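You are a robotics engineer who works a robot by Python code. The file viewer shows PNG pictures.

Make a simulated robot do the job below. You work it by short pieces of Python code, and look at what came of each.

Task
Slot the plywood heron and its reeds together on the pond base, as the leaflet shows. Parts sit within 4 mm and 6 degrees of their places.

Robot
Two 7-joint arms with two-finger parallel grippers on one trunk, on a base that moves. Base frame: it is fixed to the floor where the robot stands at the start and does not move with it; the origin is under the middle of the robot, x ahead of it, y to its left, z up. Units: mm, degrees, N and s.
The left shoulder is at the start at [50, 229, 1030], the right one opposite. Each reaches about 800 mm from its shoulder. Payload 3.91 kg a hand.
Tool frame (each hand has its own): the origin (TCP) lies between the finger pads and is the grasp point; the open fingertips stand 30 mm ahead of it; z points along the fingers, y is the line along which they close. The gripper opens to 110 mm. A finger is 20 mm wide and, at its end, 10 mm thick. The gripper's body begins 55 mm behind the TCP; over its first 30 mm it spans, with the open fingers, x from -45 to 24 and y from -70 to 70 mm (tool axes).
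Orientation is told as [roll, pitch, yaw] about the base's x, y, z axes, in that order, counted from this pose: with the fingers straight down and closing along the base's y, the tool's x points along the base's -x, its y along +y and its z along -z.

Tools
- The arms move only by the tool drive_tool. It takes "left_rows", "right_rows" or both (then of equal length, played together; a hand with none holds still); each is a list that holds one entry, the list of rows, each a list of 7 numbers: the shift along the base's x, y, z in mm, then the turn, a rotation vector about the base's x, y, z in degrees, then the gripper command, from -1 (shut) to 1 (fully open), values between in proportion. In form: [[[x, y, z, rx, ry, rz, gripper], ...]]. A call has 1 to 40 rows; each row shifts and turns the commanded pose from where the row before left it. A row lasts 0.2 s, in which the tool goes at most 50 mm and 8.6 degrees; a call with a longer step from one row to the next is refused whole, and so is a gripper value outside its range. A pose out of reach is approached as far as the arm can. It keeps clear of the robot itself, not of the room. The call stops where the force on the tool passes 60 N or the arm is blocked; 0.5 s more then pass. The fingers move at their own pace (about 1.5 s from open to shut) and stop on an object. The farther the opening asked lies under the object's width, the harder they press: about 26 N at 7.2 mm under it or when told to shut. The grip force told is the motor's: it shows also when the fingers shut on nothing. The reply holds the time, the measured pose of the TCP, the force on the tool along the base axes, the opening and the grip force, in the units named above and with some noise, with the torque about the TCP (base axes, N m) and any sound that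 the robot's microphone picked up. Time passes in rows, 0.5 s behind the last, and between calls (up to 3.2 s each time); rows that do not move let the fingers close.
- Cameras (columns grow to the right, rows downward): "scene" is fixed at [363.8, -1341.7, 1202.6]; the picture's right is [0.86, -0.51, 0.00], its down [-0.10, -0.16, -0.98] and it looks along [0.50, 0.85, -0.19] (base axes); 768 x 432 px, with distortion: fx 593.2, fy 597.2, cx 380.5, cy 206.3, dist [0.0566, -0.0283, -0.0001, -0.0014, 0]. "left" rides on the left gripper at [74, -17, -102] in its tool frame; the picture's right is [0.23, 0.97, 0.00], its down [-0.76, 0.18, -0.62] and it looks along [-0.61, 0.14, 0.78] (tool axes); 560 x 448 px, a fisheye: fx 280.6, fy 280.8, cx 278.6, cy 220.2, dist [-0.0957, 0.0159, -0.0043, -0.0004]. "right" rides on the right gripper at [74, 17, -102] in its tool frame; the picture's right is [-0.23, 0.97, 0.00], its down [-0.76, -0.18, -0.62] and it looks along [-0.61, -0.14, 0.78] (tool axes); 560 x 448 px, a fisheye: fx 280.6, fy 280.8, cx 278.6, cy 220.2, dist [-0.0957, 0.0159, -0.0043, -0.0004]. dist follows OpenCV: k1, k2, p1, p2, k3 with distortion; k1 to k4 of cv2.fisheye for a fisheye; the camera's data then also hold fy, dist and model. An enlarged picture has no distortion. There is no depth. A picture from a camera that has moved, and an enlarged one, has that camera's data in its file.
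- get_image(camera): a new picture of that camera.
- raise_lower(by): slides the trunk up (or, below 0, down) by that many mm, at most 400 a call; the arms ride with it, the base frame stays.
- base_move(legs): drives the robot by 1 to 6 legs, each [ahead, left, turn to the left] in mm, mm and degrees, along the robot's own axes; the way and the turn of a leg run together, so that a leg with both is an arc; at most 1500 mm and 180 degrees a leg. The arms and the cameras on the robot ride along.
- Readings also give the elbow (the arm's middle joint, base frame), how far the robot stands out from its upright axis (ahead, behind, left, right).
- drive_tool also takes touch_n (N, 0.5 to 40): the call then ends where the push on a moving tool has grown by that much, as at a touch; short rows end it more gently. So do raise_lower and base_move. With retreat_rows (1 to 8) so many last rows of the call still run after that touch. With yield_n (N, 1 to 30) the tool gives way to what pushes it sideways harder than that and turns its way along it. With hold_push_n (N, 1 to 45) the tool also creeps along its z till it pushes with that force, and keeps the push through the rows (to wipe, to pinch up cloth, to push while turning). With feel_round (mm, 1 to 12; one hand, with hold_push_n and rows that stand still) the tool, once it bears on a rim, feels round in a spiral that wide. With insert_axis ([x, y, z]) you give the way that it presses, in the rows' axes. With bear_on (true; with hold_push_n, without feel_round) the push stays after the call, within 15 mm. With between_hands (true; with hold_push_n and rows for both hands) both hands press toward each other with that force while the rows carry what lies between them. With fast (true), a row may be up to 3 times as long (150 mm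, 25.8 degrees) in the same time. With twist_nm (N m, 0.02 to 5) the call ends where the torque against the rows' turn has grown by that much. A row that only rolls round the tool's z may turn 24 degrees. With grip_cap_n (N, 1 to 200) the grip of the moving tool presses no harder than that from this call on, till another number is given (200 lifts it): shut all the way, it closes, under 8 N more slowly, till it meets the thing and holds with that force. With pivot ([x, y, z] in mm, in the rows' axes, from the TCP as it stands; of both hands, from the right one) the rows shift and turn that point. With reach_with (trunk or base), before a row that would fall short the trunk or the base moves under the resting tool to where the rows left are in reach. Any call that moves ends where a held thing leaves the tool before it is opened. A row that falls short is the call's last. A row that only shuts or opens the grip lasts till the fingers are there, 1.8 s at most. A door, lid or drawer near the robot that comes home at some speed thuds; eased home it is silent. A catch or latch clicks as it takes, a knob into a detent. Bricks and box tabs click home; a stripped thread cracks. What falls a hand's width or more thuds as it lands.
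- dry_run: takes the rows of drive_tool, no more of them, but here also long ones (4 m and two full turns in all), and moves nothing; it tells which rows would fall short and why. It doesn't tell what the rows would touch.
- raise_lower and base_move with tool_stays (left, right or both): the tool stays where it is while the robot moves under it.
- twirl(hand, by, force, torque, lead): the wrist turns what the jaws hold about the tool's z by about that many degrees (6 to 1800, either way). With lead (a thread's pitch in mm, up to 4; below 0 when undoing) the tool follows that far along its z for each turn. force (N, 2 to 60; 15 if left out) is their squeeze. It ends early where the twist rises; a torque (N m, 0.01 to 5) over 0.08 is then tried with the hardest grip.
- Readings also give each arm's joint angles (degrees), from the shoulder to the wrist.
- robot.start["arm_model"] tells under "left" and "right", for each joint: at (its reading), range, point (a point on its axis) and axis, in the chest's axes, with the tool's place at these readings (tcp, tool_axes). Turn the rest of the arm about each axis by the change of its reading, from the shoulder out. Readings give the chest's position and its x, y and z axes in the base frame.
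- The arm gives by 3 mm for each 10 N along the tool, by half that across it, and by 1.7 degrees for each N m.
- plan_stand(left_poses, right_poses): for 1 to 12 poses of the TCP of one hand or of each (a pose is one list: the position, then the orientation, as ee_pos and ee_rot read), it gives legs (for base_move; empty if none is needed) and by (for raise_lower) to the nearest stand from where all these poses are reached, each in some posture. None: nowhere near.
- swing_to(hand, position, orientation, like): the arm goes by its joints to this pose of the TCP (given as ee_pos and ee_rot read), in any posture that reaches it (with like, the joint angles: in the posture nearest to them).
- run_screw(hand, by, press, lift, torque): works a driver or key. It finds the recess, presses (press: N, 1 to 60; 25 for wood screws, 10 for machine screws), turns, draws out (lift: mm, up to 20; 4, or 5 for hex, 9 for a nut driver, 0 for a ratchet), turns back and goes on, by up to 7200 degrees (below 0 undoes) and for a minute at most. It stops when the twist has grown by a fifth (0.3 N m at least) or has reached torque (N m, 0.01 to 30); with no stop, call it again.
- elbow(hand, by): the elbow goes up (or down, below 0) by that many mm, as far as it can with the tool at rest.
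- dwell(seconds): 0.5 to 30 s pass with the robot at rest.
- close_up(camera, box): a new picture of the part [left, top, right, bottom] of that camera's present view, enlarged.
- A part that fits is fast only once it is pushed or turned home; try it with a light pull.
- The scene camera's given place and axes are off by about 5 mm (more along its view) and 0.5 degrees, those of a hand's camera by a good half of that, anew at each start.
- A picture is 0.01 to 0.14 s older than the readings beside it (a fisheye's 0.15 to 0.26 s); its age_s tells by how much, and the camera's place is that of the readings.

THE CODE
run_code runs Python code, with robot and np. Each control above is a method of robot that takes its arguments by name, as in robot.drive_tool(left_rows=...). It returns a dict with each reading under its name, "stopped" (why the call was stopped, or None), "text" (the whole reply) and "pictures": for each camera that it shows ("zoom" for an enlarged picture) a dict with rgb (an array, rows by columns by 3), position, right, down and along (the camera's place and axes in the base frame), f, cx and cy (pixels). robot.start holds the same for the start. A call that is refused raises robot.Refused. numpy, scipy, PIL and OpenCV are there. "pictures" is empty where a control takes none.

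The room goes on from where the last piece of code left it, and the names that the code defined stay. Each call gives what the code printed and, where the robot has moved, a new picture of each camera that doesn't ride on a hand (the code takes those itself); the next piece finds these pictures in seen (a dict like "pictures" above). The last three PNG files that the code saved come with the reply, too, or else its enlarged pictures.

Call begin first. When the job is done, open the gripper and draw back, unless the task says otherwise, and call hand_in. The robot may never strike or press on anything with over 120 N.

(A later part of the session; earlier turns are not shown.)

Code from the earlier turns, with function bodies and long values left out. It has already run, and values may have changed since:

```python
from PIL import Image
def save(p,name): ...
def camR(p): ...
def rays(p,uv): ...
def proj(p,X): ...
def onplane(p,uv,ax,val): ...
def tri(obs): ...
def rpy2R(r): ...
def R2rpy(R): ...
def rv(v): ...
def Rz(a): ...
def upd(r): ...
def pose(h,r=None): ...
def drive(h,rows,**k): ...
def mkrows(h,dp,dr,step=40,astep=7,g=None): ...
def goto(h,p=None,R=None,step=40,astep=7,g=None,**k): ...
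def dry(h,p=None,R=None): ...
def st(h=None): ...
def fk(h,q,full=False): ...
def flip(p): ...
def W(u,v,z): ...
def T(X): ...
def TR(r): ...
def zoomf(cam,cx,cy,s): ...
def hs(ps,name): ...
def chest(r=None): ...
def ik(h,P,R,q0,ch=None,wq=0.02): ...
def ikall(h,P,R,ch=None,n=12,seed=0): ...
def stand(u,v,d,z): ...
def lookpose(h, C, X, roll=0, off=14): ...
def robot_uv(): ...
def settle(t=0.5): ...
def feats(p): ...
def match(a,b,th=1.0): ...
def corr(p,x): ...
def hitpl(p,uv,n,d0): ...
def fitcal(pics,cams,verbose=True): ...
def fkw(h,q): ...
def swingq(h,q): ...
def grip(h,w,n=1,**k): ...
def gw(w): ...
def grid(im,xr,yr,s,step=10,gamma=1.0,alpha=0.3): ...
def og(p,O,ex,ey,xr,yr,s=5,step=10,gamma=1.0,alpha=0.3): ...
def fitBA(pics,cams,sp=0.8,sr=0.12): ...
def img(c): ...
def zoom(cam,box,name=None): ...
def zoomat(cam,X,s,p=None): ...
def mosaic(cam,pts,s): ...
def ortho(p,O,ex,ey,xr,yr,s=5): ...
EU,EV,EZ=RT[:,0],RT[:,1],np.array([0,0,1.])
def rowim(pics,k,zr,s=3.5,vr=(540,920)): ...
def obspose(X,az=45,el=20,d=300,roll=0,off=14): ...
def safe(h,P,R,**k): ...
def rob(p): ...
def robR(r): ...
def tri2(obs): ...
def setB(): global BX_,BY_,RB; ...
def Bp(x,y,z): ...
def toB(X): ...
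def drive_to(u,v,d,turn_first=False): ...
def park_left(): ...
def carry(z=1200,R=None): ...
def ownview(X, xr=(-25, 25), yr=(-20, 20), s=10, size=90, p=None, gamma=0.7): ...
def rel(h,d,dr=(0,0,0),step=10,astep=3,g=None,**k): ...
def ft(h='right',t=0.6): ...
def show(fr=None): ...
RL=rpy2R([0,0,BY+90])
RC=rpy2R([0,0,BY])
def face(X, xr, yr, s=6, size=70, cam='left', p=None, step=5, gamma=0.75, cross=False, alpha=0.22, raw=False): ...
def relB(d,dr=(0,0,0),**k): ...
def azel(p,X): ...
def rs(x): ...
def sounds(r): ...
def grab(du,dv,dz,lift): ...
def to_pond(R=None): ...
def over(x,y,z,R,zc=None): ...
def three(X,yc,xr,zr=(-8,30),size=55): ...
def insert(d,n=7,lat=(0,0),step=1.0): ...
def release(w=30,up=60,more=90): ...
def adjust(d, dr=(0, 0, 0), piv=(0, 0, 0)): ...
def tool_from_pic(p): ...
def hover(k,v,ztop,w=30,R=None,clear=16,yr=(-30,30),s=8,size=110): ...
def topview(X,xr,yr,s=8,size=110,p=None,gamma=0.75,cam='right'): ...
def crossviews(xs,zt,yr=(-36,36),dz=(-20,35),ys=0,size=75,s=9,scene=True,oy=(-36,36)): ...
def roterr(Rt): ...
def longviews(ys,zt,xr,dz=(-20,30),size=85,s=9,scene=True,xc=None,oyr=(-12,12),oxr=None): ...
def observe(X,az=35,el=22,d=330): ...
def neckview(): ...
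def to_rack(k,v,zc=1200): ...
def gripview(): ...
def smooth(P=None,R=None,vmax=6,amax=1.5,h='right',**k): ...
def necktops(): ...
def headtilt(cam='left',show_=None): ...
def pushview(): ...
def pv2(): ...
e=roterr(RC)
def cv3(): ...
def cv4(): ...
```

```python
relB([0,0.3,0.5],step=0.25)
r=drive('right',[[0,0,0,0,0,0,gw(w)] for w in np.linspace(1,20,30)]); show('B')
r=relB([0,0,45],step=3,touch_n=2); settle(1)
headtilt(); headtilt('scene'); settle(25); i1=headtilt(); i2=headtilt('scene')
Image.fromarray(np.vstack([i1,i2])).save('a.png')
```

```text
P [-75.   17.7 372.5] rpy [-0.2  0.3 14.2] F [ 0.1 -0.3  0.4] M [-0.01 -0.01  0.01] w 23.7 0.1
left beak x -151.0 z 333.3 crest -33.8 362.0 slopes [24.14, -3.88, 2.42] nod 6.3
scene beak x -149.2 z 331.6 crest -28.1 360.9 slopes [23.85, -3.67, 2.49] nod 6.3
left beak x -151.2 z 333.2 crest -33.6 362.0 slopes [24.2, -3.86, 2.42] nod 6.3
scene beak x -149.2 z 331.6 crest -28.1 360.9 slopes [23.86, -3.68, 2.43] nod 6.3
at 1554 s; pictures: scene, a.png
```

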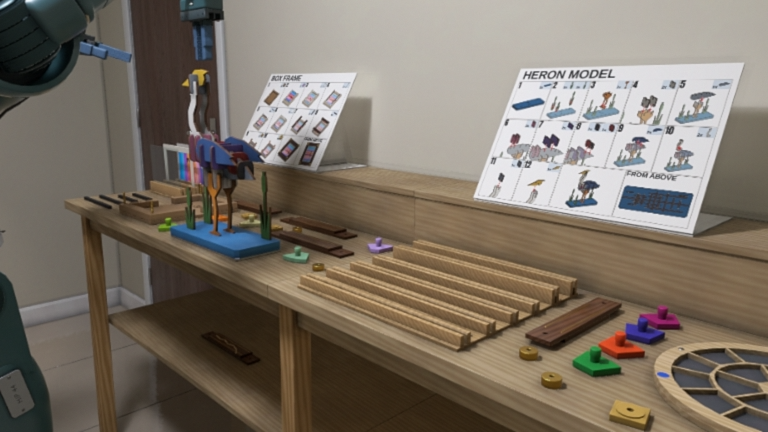

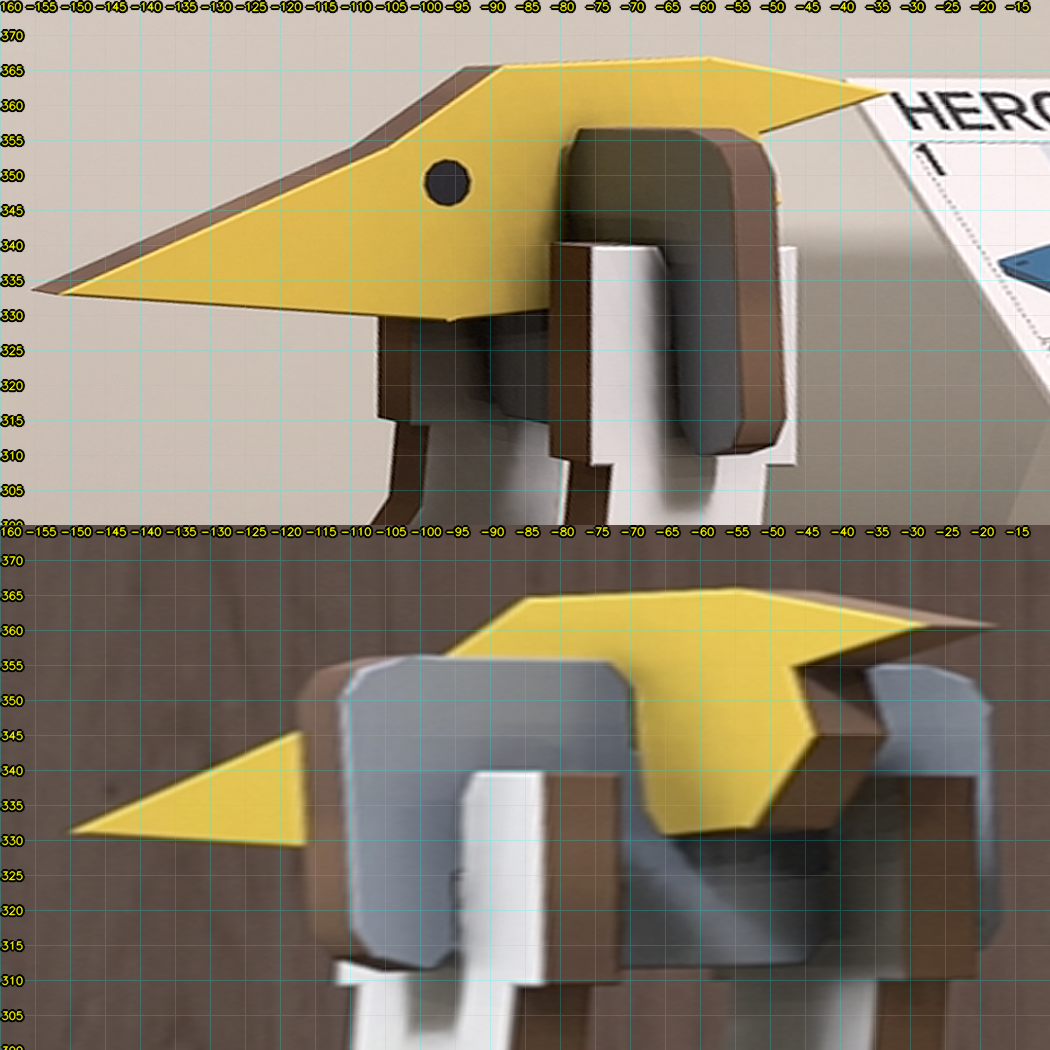

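```python
pL=img('left'); x_,y_=proj(pL,Bp(-72,-14,330))[0]; boxL=[round(x_-35),round(y_-35),round(x_+35),round(y_+35)]
refL=zoom('left',boxL); pS=img('scene'); x_,y_=proj(pS,Bp(-70,0,335))[0]; boxS=[round(x_-64),round(y_-36),round(x_+64),round(y_+36)]
def edge(im,x0,s,a,b,sign):
    g=im.astype(float).mean(2).mean(0); g=np.convolve(g,np.ones(3)/3,'same'); d=np.gradient(g)*sign
    i0,i1=int((a-x0)*s),int((b-x0)*s); i=i0+np.argmax(d[i0:i1]); w=np.maximum(d[i-5:i+6],0)**2
    return x0+(np.arange(i-5,i+6)@w/w.sum())/s
def fine(pic=False):
    z=zoom('left',boxL); q=dict(refL); q['rgb']=z['rgb']; zs_=zoom('scene',boxS)
    def row(p,y,z0,z1,xr): return ortho(p,Bp(0,y,0),BX_,EZ,xr,(z0,z1),10)
    nL=edge(row(q,-17,322,330,(-110,-50)),-110,10,-95,-84,1)
    nS=edge(row(zs_,-17,322,330,(-80,-30)),-80,10,-64,-52,-1)
    cb=edge(row(q,-24.5,323,328,(-110,-50)),-110,10,-82,-74,1); ct=edge(row(q,-24.5,343,348,(-110,-50)),-110,10,-83,-74,1)
    zt=edge(np.transpose(ortho(zs_,Bp(0,-17,0),BX_,EZ,(-65,-61),(330,350),10),(1,0,2)),0,10,6,14,1)
    v=np.array([nL,nS,cb,ct,350-zt]); d=v-FR if FR is not None else v*0
    dy=(d[1]-d[0])/2.85; dx=d[0]+0.95*dy
    print('raw',v,'neck dx %.2f dy %.2f dz %.2f | cross vs neck %.2f tilt %.1f'%(dx,dy,d[4],d[2]-d[0],np.degrees((cb-ct)/20)))
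    if pic: hs([og(q,Bp(0,-24.5,0),BX_,EZ,(-105,-55),(305,360),9,5,0.8,0.2),og(zs_,Bp(0,-17,0),BX_,EZ,(-95,-30),(305,360),9,5,0.8,0.2)],'a.png')
    return v
FR=None; FR=fine(); fine(); settle(1); fine(True)
```

```text
raw [-89.48 -55.92 -77.26 -78.23 339.72] neck dx 0.00 dy 0.00 dz 0.00 | cross vs neck 0.00 tilt 2.8
raw [-89.48 -55.92 -77.26 -78.23 339.72] neck dx 0.00 dy 0.00 dz -0.00 | cross vs neck 0.00 tilt 2.8
raw [-89.48 -55.92 -77.27 -78.23 339.72] neck dx 0.00 dy 0.00 dz -0.00 | cross vs neck -0.00 tilt 2.8
at 1555 s; pictures: scene, a.png
```

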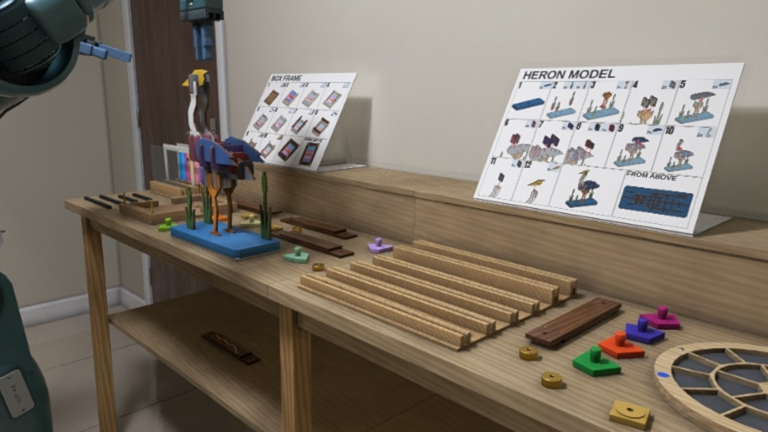

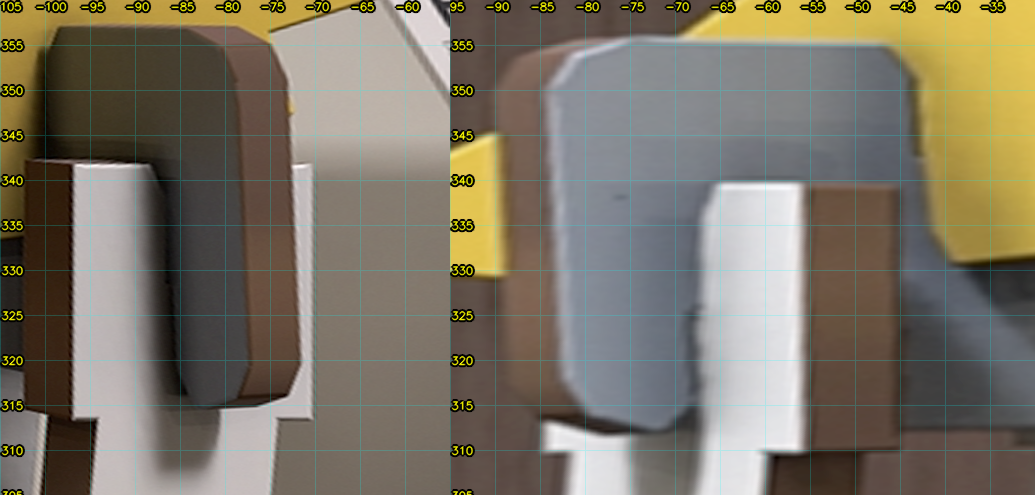

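```python
relB([2.0,0,0]); r=relB([0,0,-44.5],step=2,touch_n=1.8); show('B'); fine()
grip('right',12); r=drive('right',[[0,0,0,0,0,0,-1]]*8,grip_cap_n=7); show('B'); fine(True)
```

```text
P [-71.8  17.9 374.3] rpy [-0.2  0.3 14.2] F [-1.  -0.2 -0.2] M [-0.01  0.04  0.  ] w 20.4 0.1
raw [-89.55 -55.92 -77.34 -78.3  339.72] neck dx -0.05 dy 0.03 dz -0.00 | cross vs neck -0.01 tilt 2.7
P [-71.7  18.  374.1] rpy [-0.2  0.3 14.2] F [-0.2  0.  -0.8] M [-0.03  0.01  0.  ] w 5.5 7.9
raw [-89.75 -56.01 -78.12 -78.07 339.75] neck dx -0.21 dy 0.06 dz 0.03 | cross vs neck -0.59 tilt -0.2
at 1565 s; pictures: scene, a.png
```

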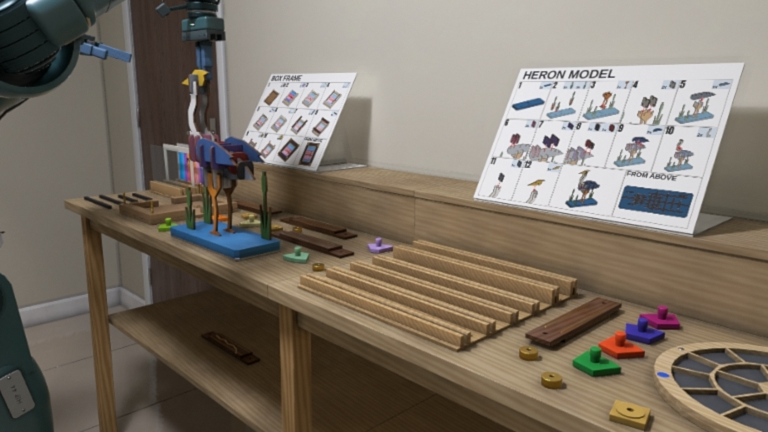

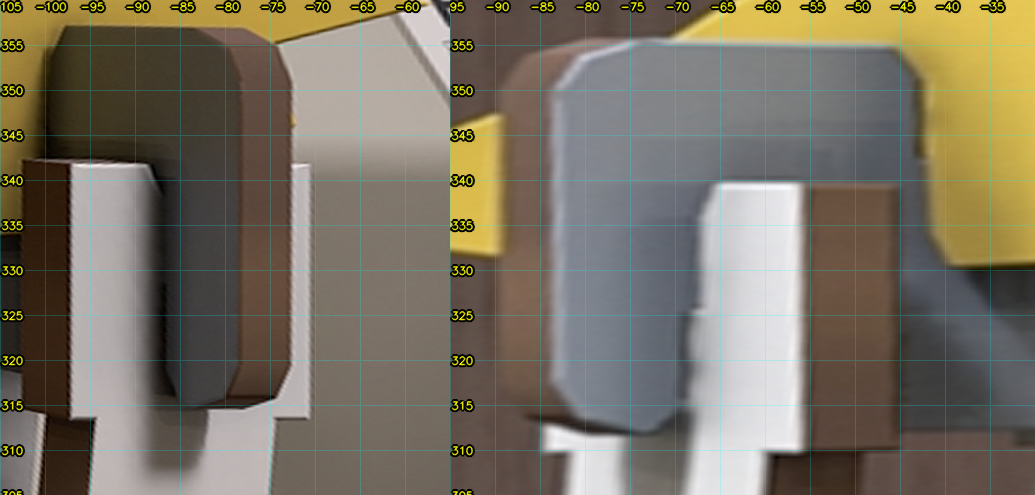

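```python
r=drive('right',[[0,0,0,0,0,0,gw(12)]]); print(r['time'],r['right_grip_width']); fine()
for t in (0.5,1,3,10,30):
    r=settle(t); print(r['time'],end=' '); fine(t==30)
```

```text
1565.6 12.6
raw [-89.53 -56.02 -77.78 -77.96 339.73] neck dx -0.07 dy -0.02 dz 0.01 | cross vs neck -0.47 tilt 0.5
1566.1 raw [-89.53 -56.02 -77.78 -77.96 339.73] neck dx -0.07 dy -0.02 dz 0.01 | cross vs neck -0.47 tilt 0.5
1567.1 raw [-89.53 -56.02 -77.79 -77.96 339.73] neck dx -0.07 dy -0.02 dz 0.01 | cross vs neck -0.47 tilt 0.5
1570.1 raw [-89.51 -56.02 -77.76 -77.93 339.73] neck dx -0.06 dy -0.02 dz 0.01 | cross vs neck -0.47 tilt 0.5
1580.1 raw [-89.53 -56.02 -77.78 -77.95 339.73] neck dx -0.07 dy -0.02 dz 0.01 | cross vs neck -0.47 tilt 0.5
1610.1 raw [-89.53 -56.02 -77.78 -77.95 339.73] neck dx -0.07 dy -0.02 dz 0.01 | cross vs neck -0.47 tilt 0.5
at 1610 s; pictures: scene, a.png
```

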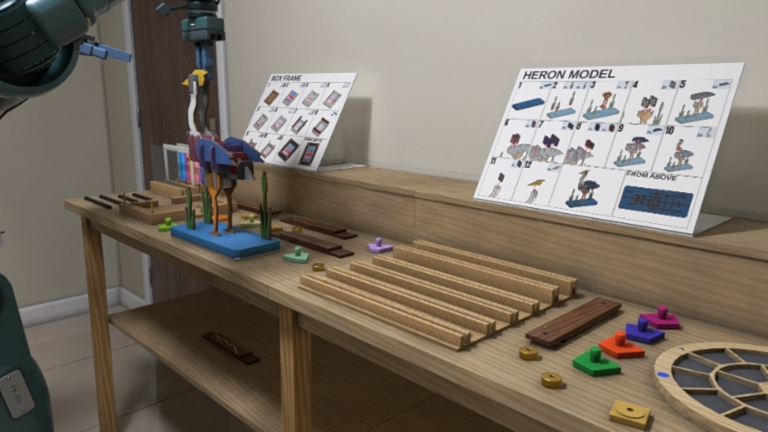

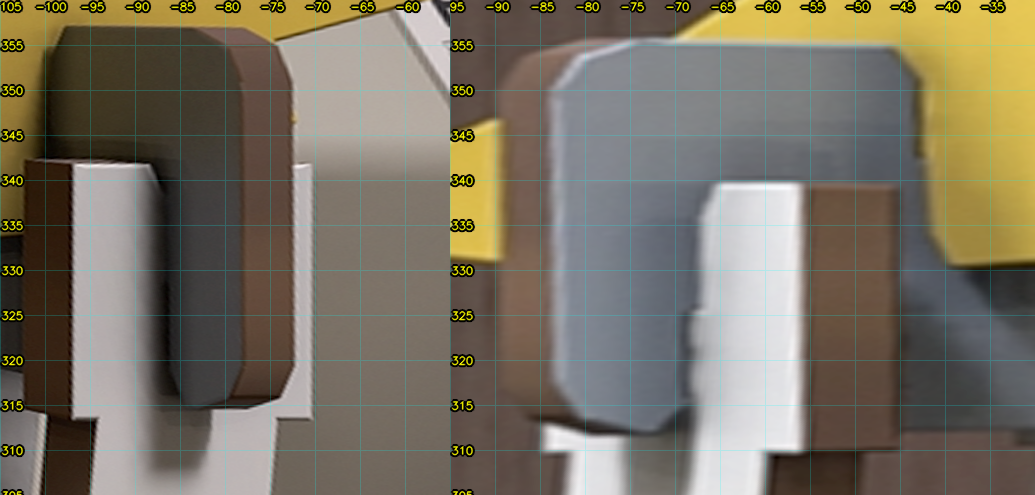

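```python
grip('right',22); r=relB([0,0,50],step=2.5,touch_n=2); relB([0,0,20],step=10); settle(1); fine(); headtilt(); headtilt('scene')
smooth(Bp(-40,10,450),RL,vmax=10,amax=6); smooth(Bp(-110,19.5,450),RL,vmax=10); settle(1)
p=img('right'); print(toB(p['position']))
zz=[zoomat('right',Bp(x,y,z),120,p) for x,y,z in [(-120,0,340),(-70,0,350),(-30,0,340),(0,0,220),(-60,0,0),(-100,0,0)]]
i1=og(zz,Bp(0,0,355.5),BX_,BY_,(-160,0),(-45,45),7,10,0.75,0.22)
i2=og(zz,Bp(0,0,0),BX_,BY_,(-160,0),(-65,65),7,10,0.75,0.22)[::2,::2]
hs([i1],'a.png'); hs([i2],'b.png')
```

```text
raw [-89.53 -56.02 -77.78 -77.95 339.73] neck dx -0.07 dy -0.02 dz 0.01 | cross vs neck -0.46 tilt 0.5
left beak x -151.2 z 336.2 crest -32.8 360.2 slopes [21.85, -6.18, 0.19] nod 4.0
scene beak x -148.9 z 334.7 crest -27.2 359.2 slopes [21.73, -5.94, 0.3] nod 4.2
[-34.44  -2.29 549.25]
at 1625 s; pictures: scene, a.png, b.png
```

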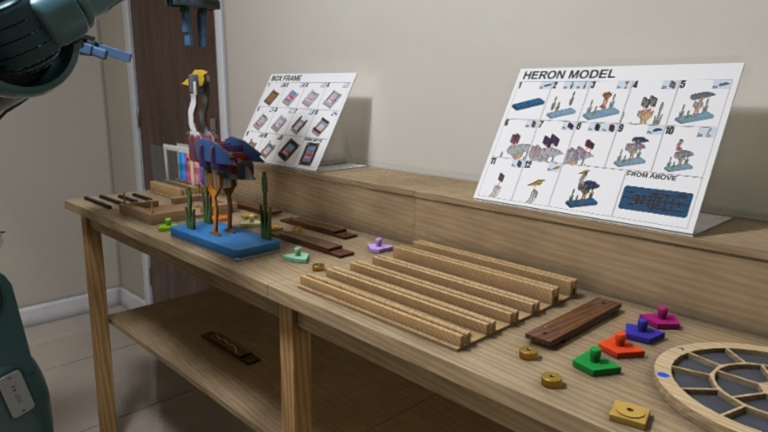

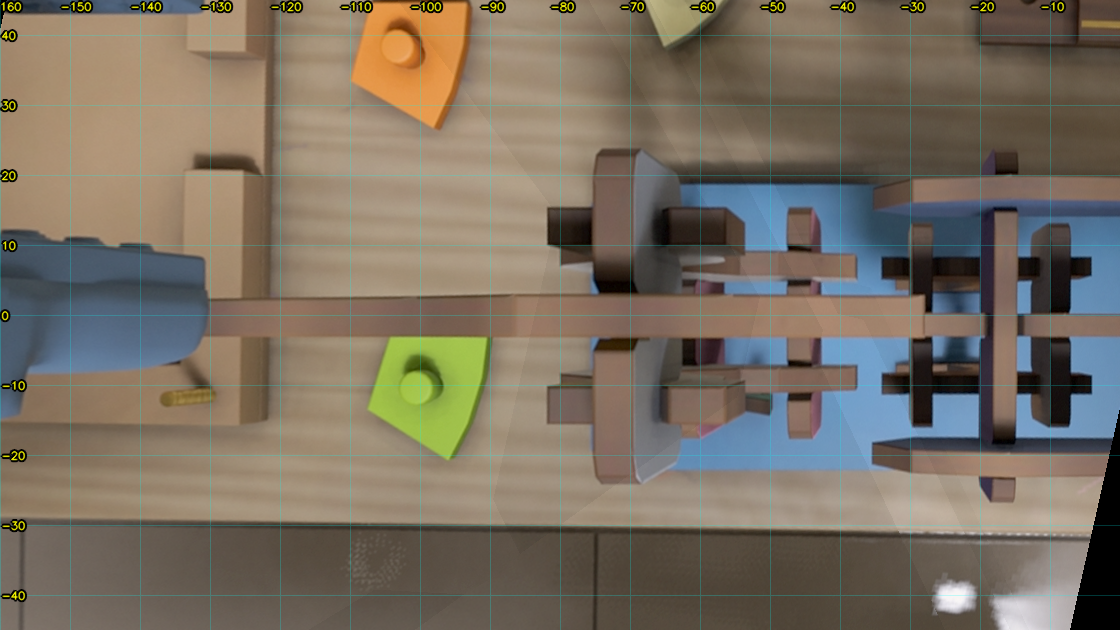

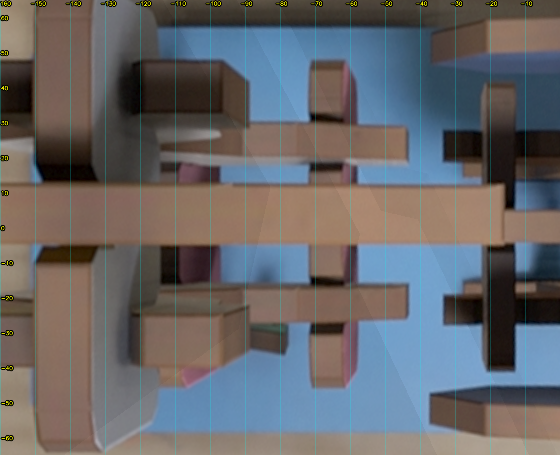

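```python
smooth(Bp(215,-20,450),RL,vmax=25); safe('right',Bp(260,-60,345),RL); grip('right',110)
observe((-10,0,190),42,10,370)
p=img('left'); save(flip(p),'b.png')
ims=[]
for x,y,h in [(-117.5,28,160),(-91.7,-29.7,160),(111.7,42.2,160)]:
    zl=[zoomat('left',Bp(x,y,z),110,p) for z in (30,120)]; zs_=[zoomat('scene',Bp(x,y,z),128) for z in (30,120)]
    ims+=[og(z,Bp(0,y-3,0),BX_,EZ,(x-28,x+28),(-8,h),3.5,10,0.8,0.25) for z in (zl,zs_)]
hs([i[:, :196] for i in ims],'a.png')
park_left(); carry(1215); settle(5); headtilt('scene'); st()
z=zoom('scene',[60,55,420,275]); save(z,'c.png')
```

```text
observer 45 355 [-180. -149.  278.]
scene beak x -148.9 z 334.6 crest -27.1 359.1 slopes [21.74, -5.95, 0.29] nod 4.1
left [459.3, 254.4, 1031.2] [0.0, -35.1, -31.4] F [0.2, -0.1, -0.3] T [0.02, -0.01, -0.02] w 110.1 0.1 q [15.1, 81.3, -32.7, 135.0, 75.7, -49.0, -7.0] elb [89.8, 424.9, 1225.8]
right [757.3, -300.6, 1215.5] [0.4, 0.0, 93.9] F [-1.3, 0.6, -0.9] T [0.03, -0.03, -0.01] w 110.1 0.0 q [129.4, 72.8, -113.5, 102.3, 104.2, -102.1, -41.7] elb [565.1, -517.2, 1339.2]
t 1642.8 robot [230.7, -93.9, 23.7] out [475.0, 295.0, 601.0, 584.0] chest [228.9, -97.5, 1276.8]
at 1643 s; pictures: scene, b.png, a.png, c.png
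```

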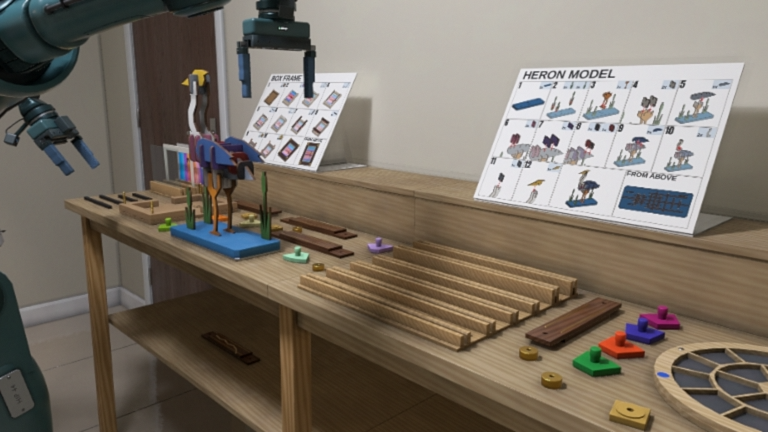

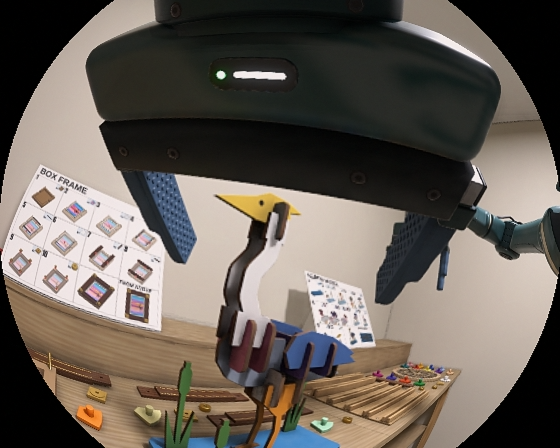

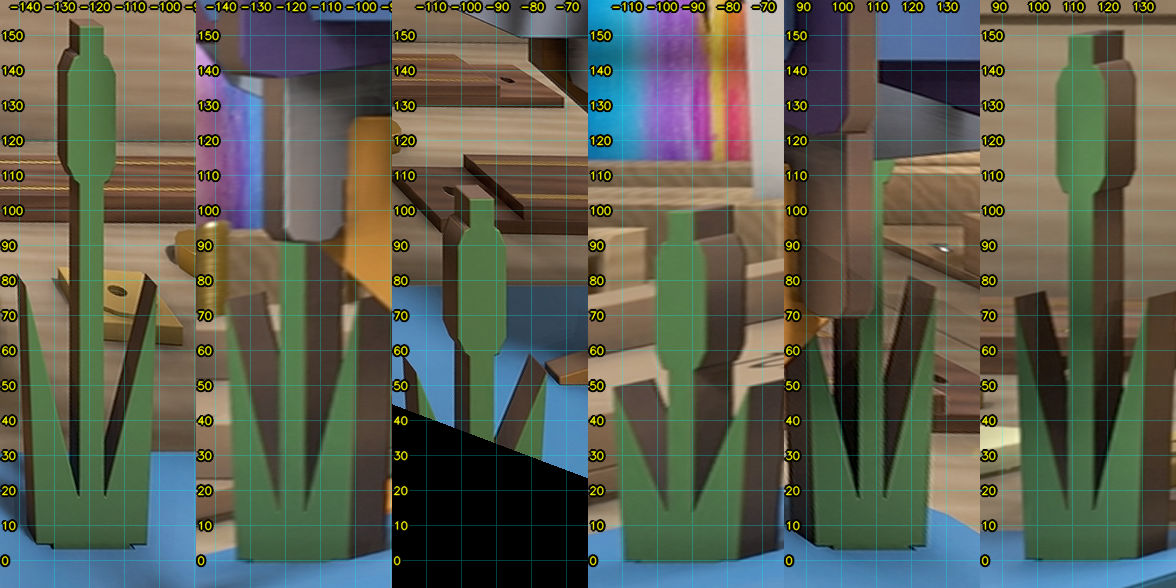

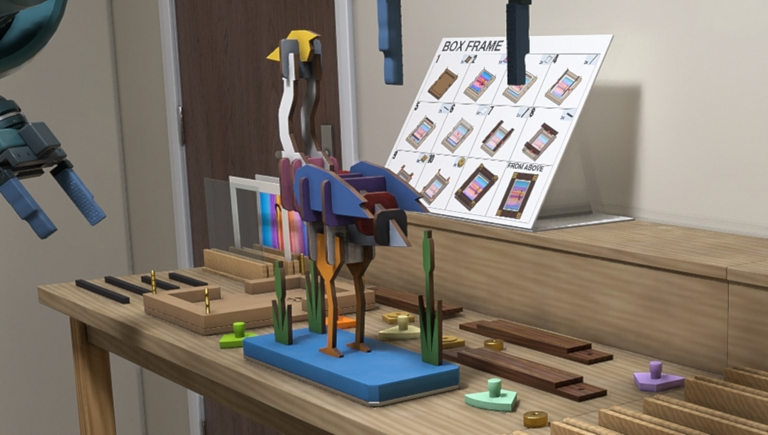

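Request:
hand_in()

```text
Handed in.
```

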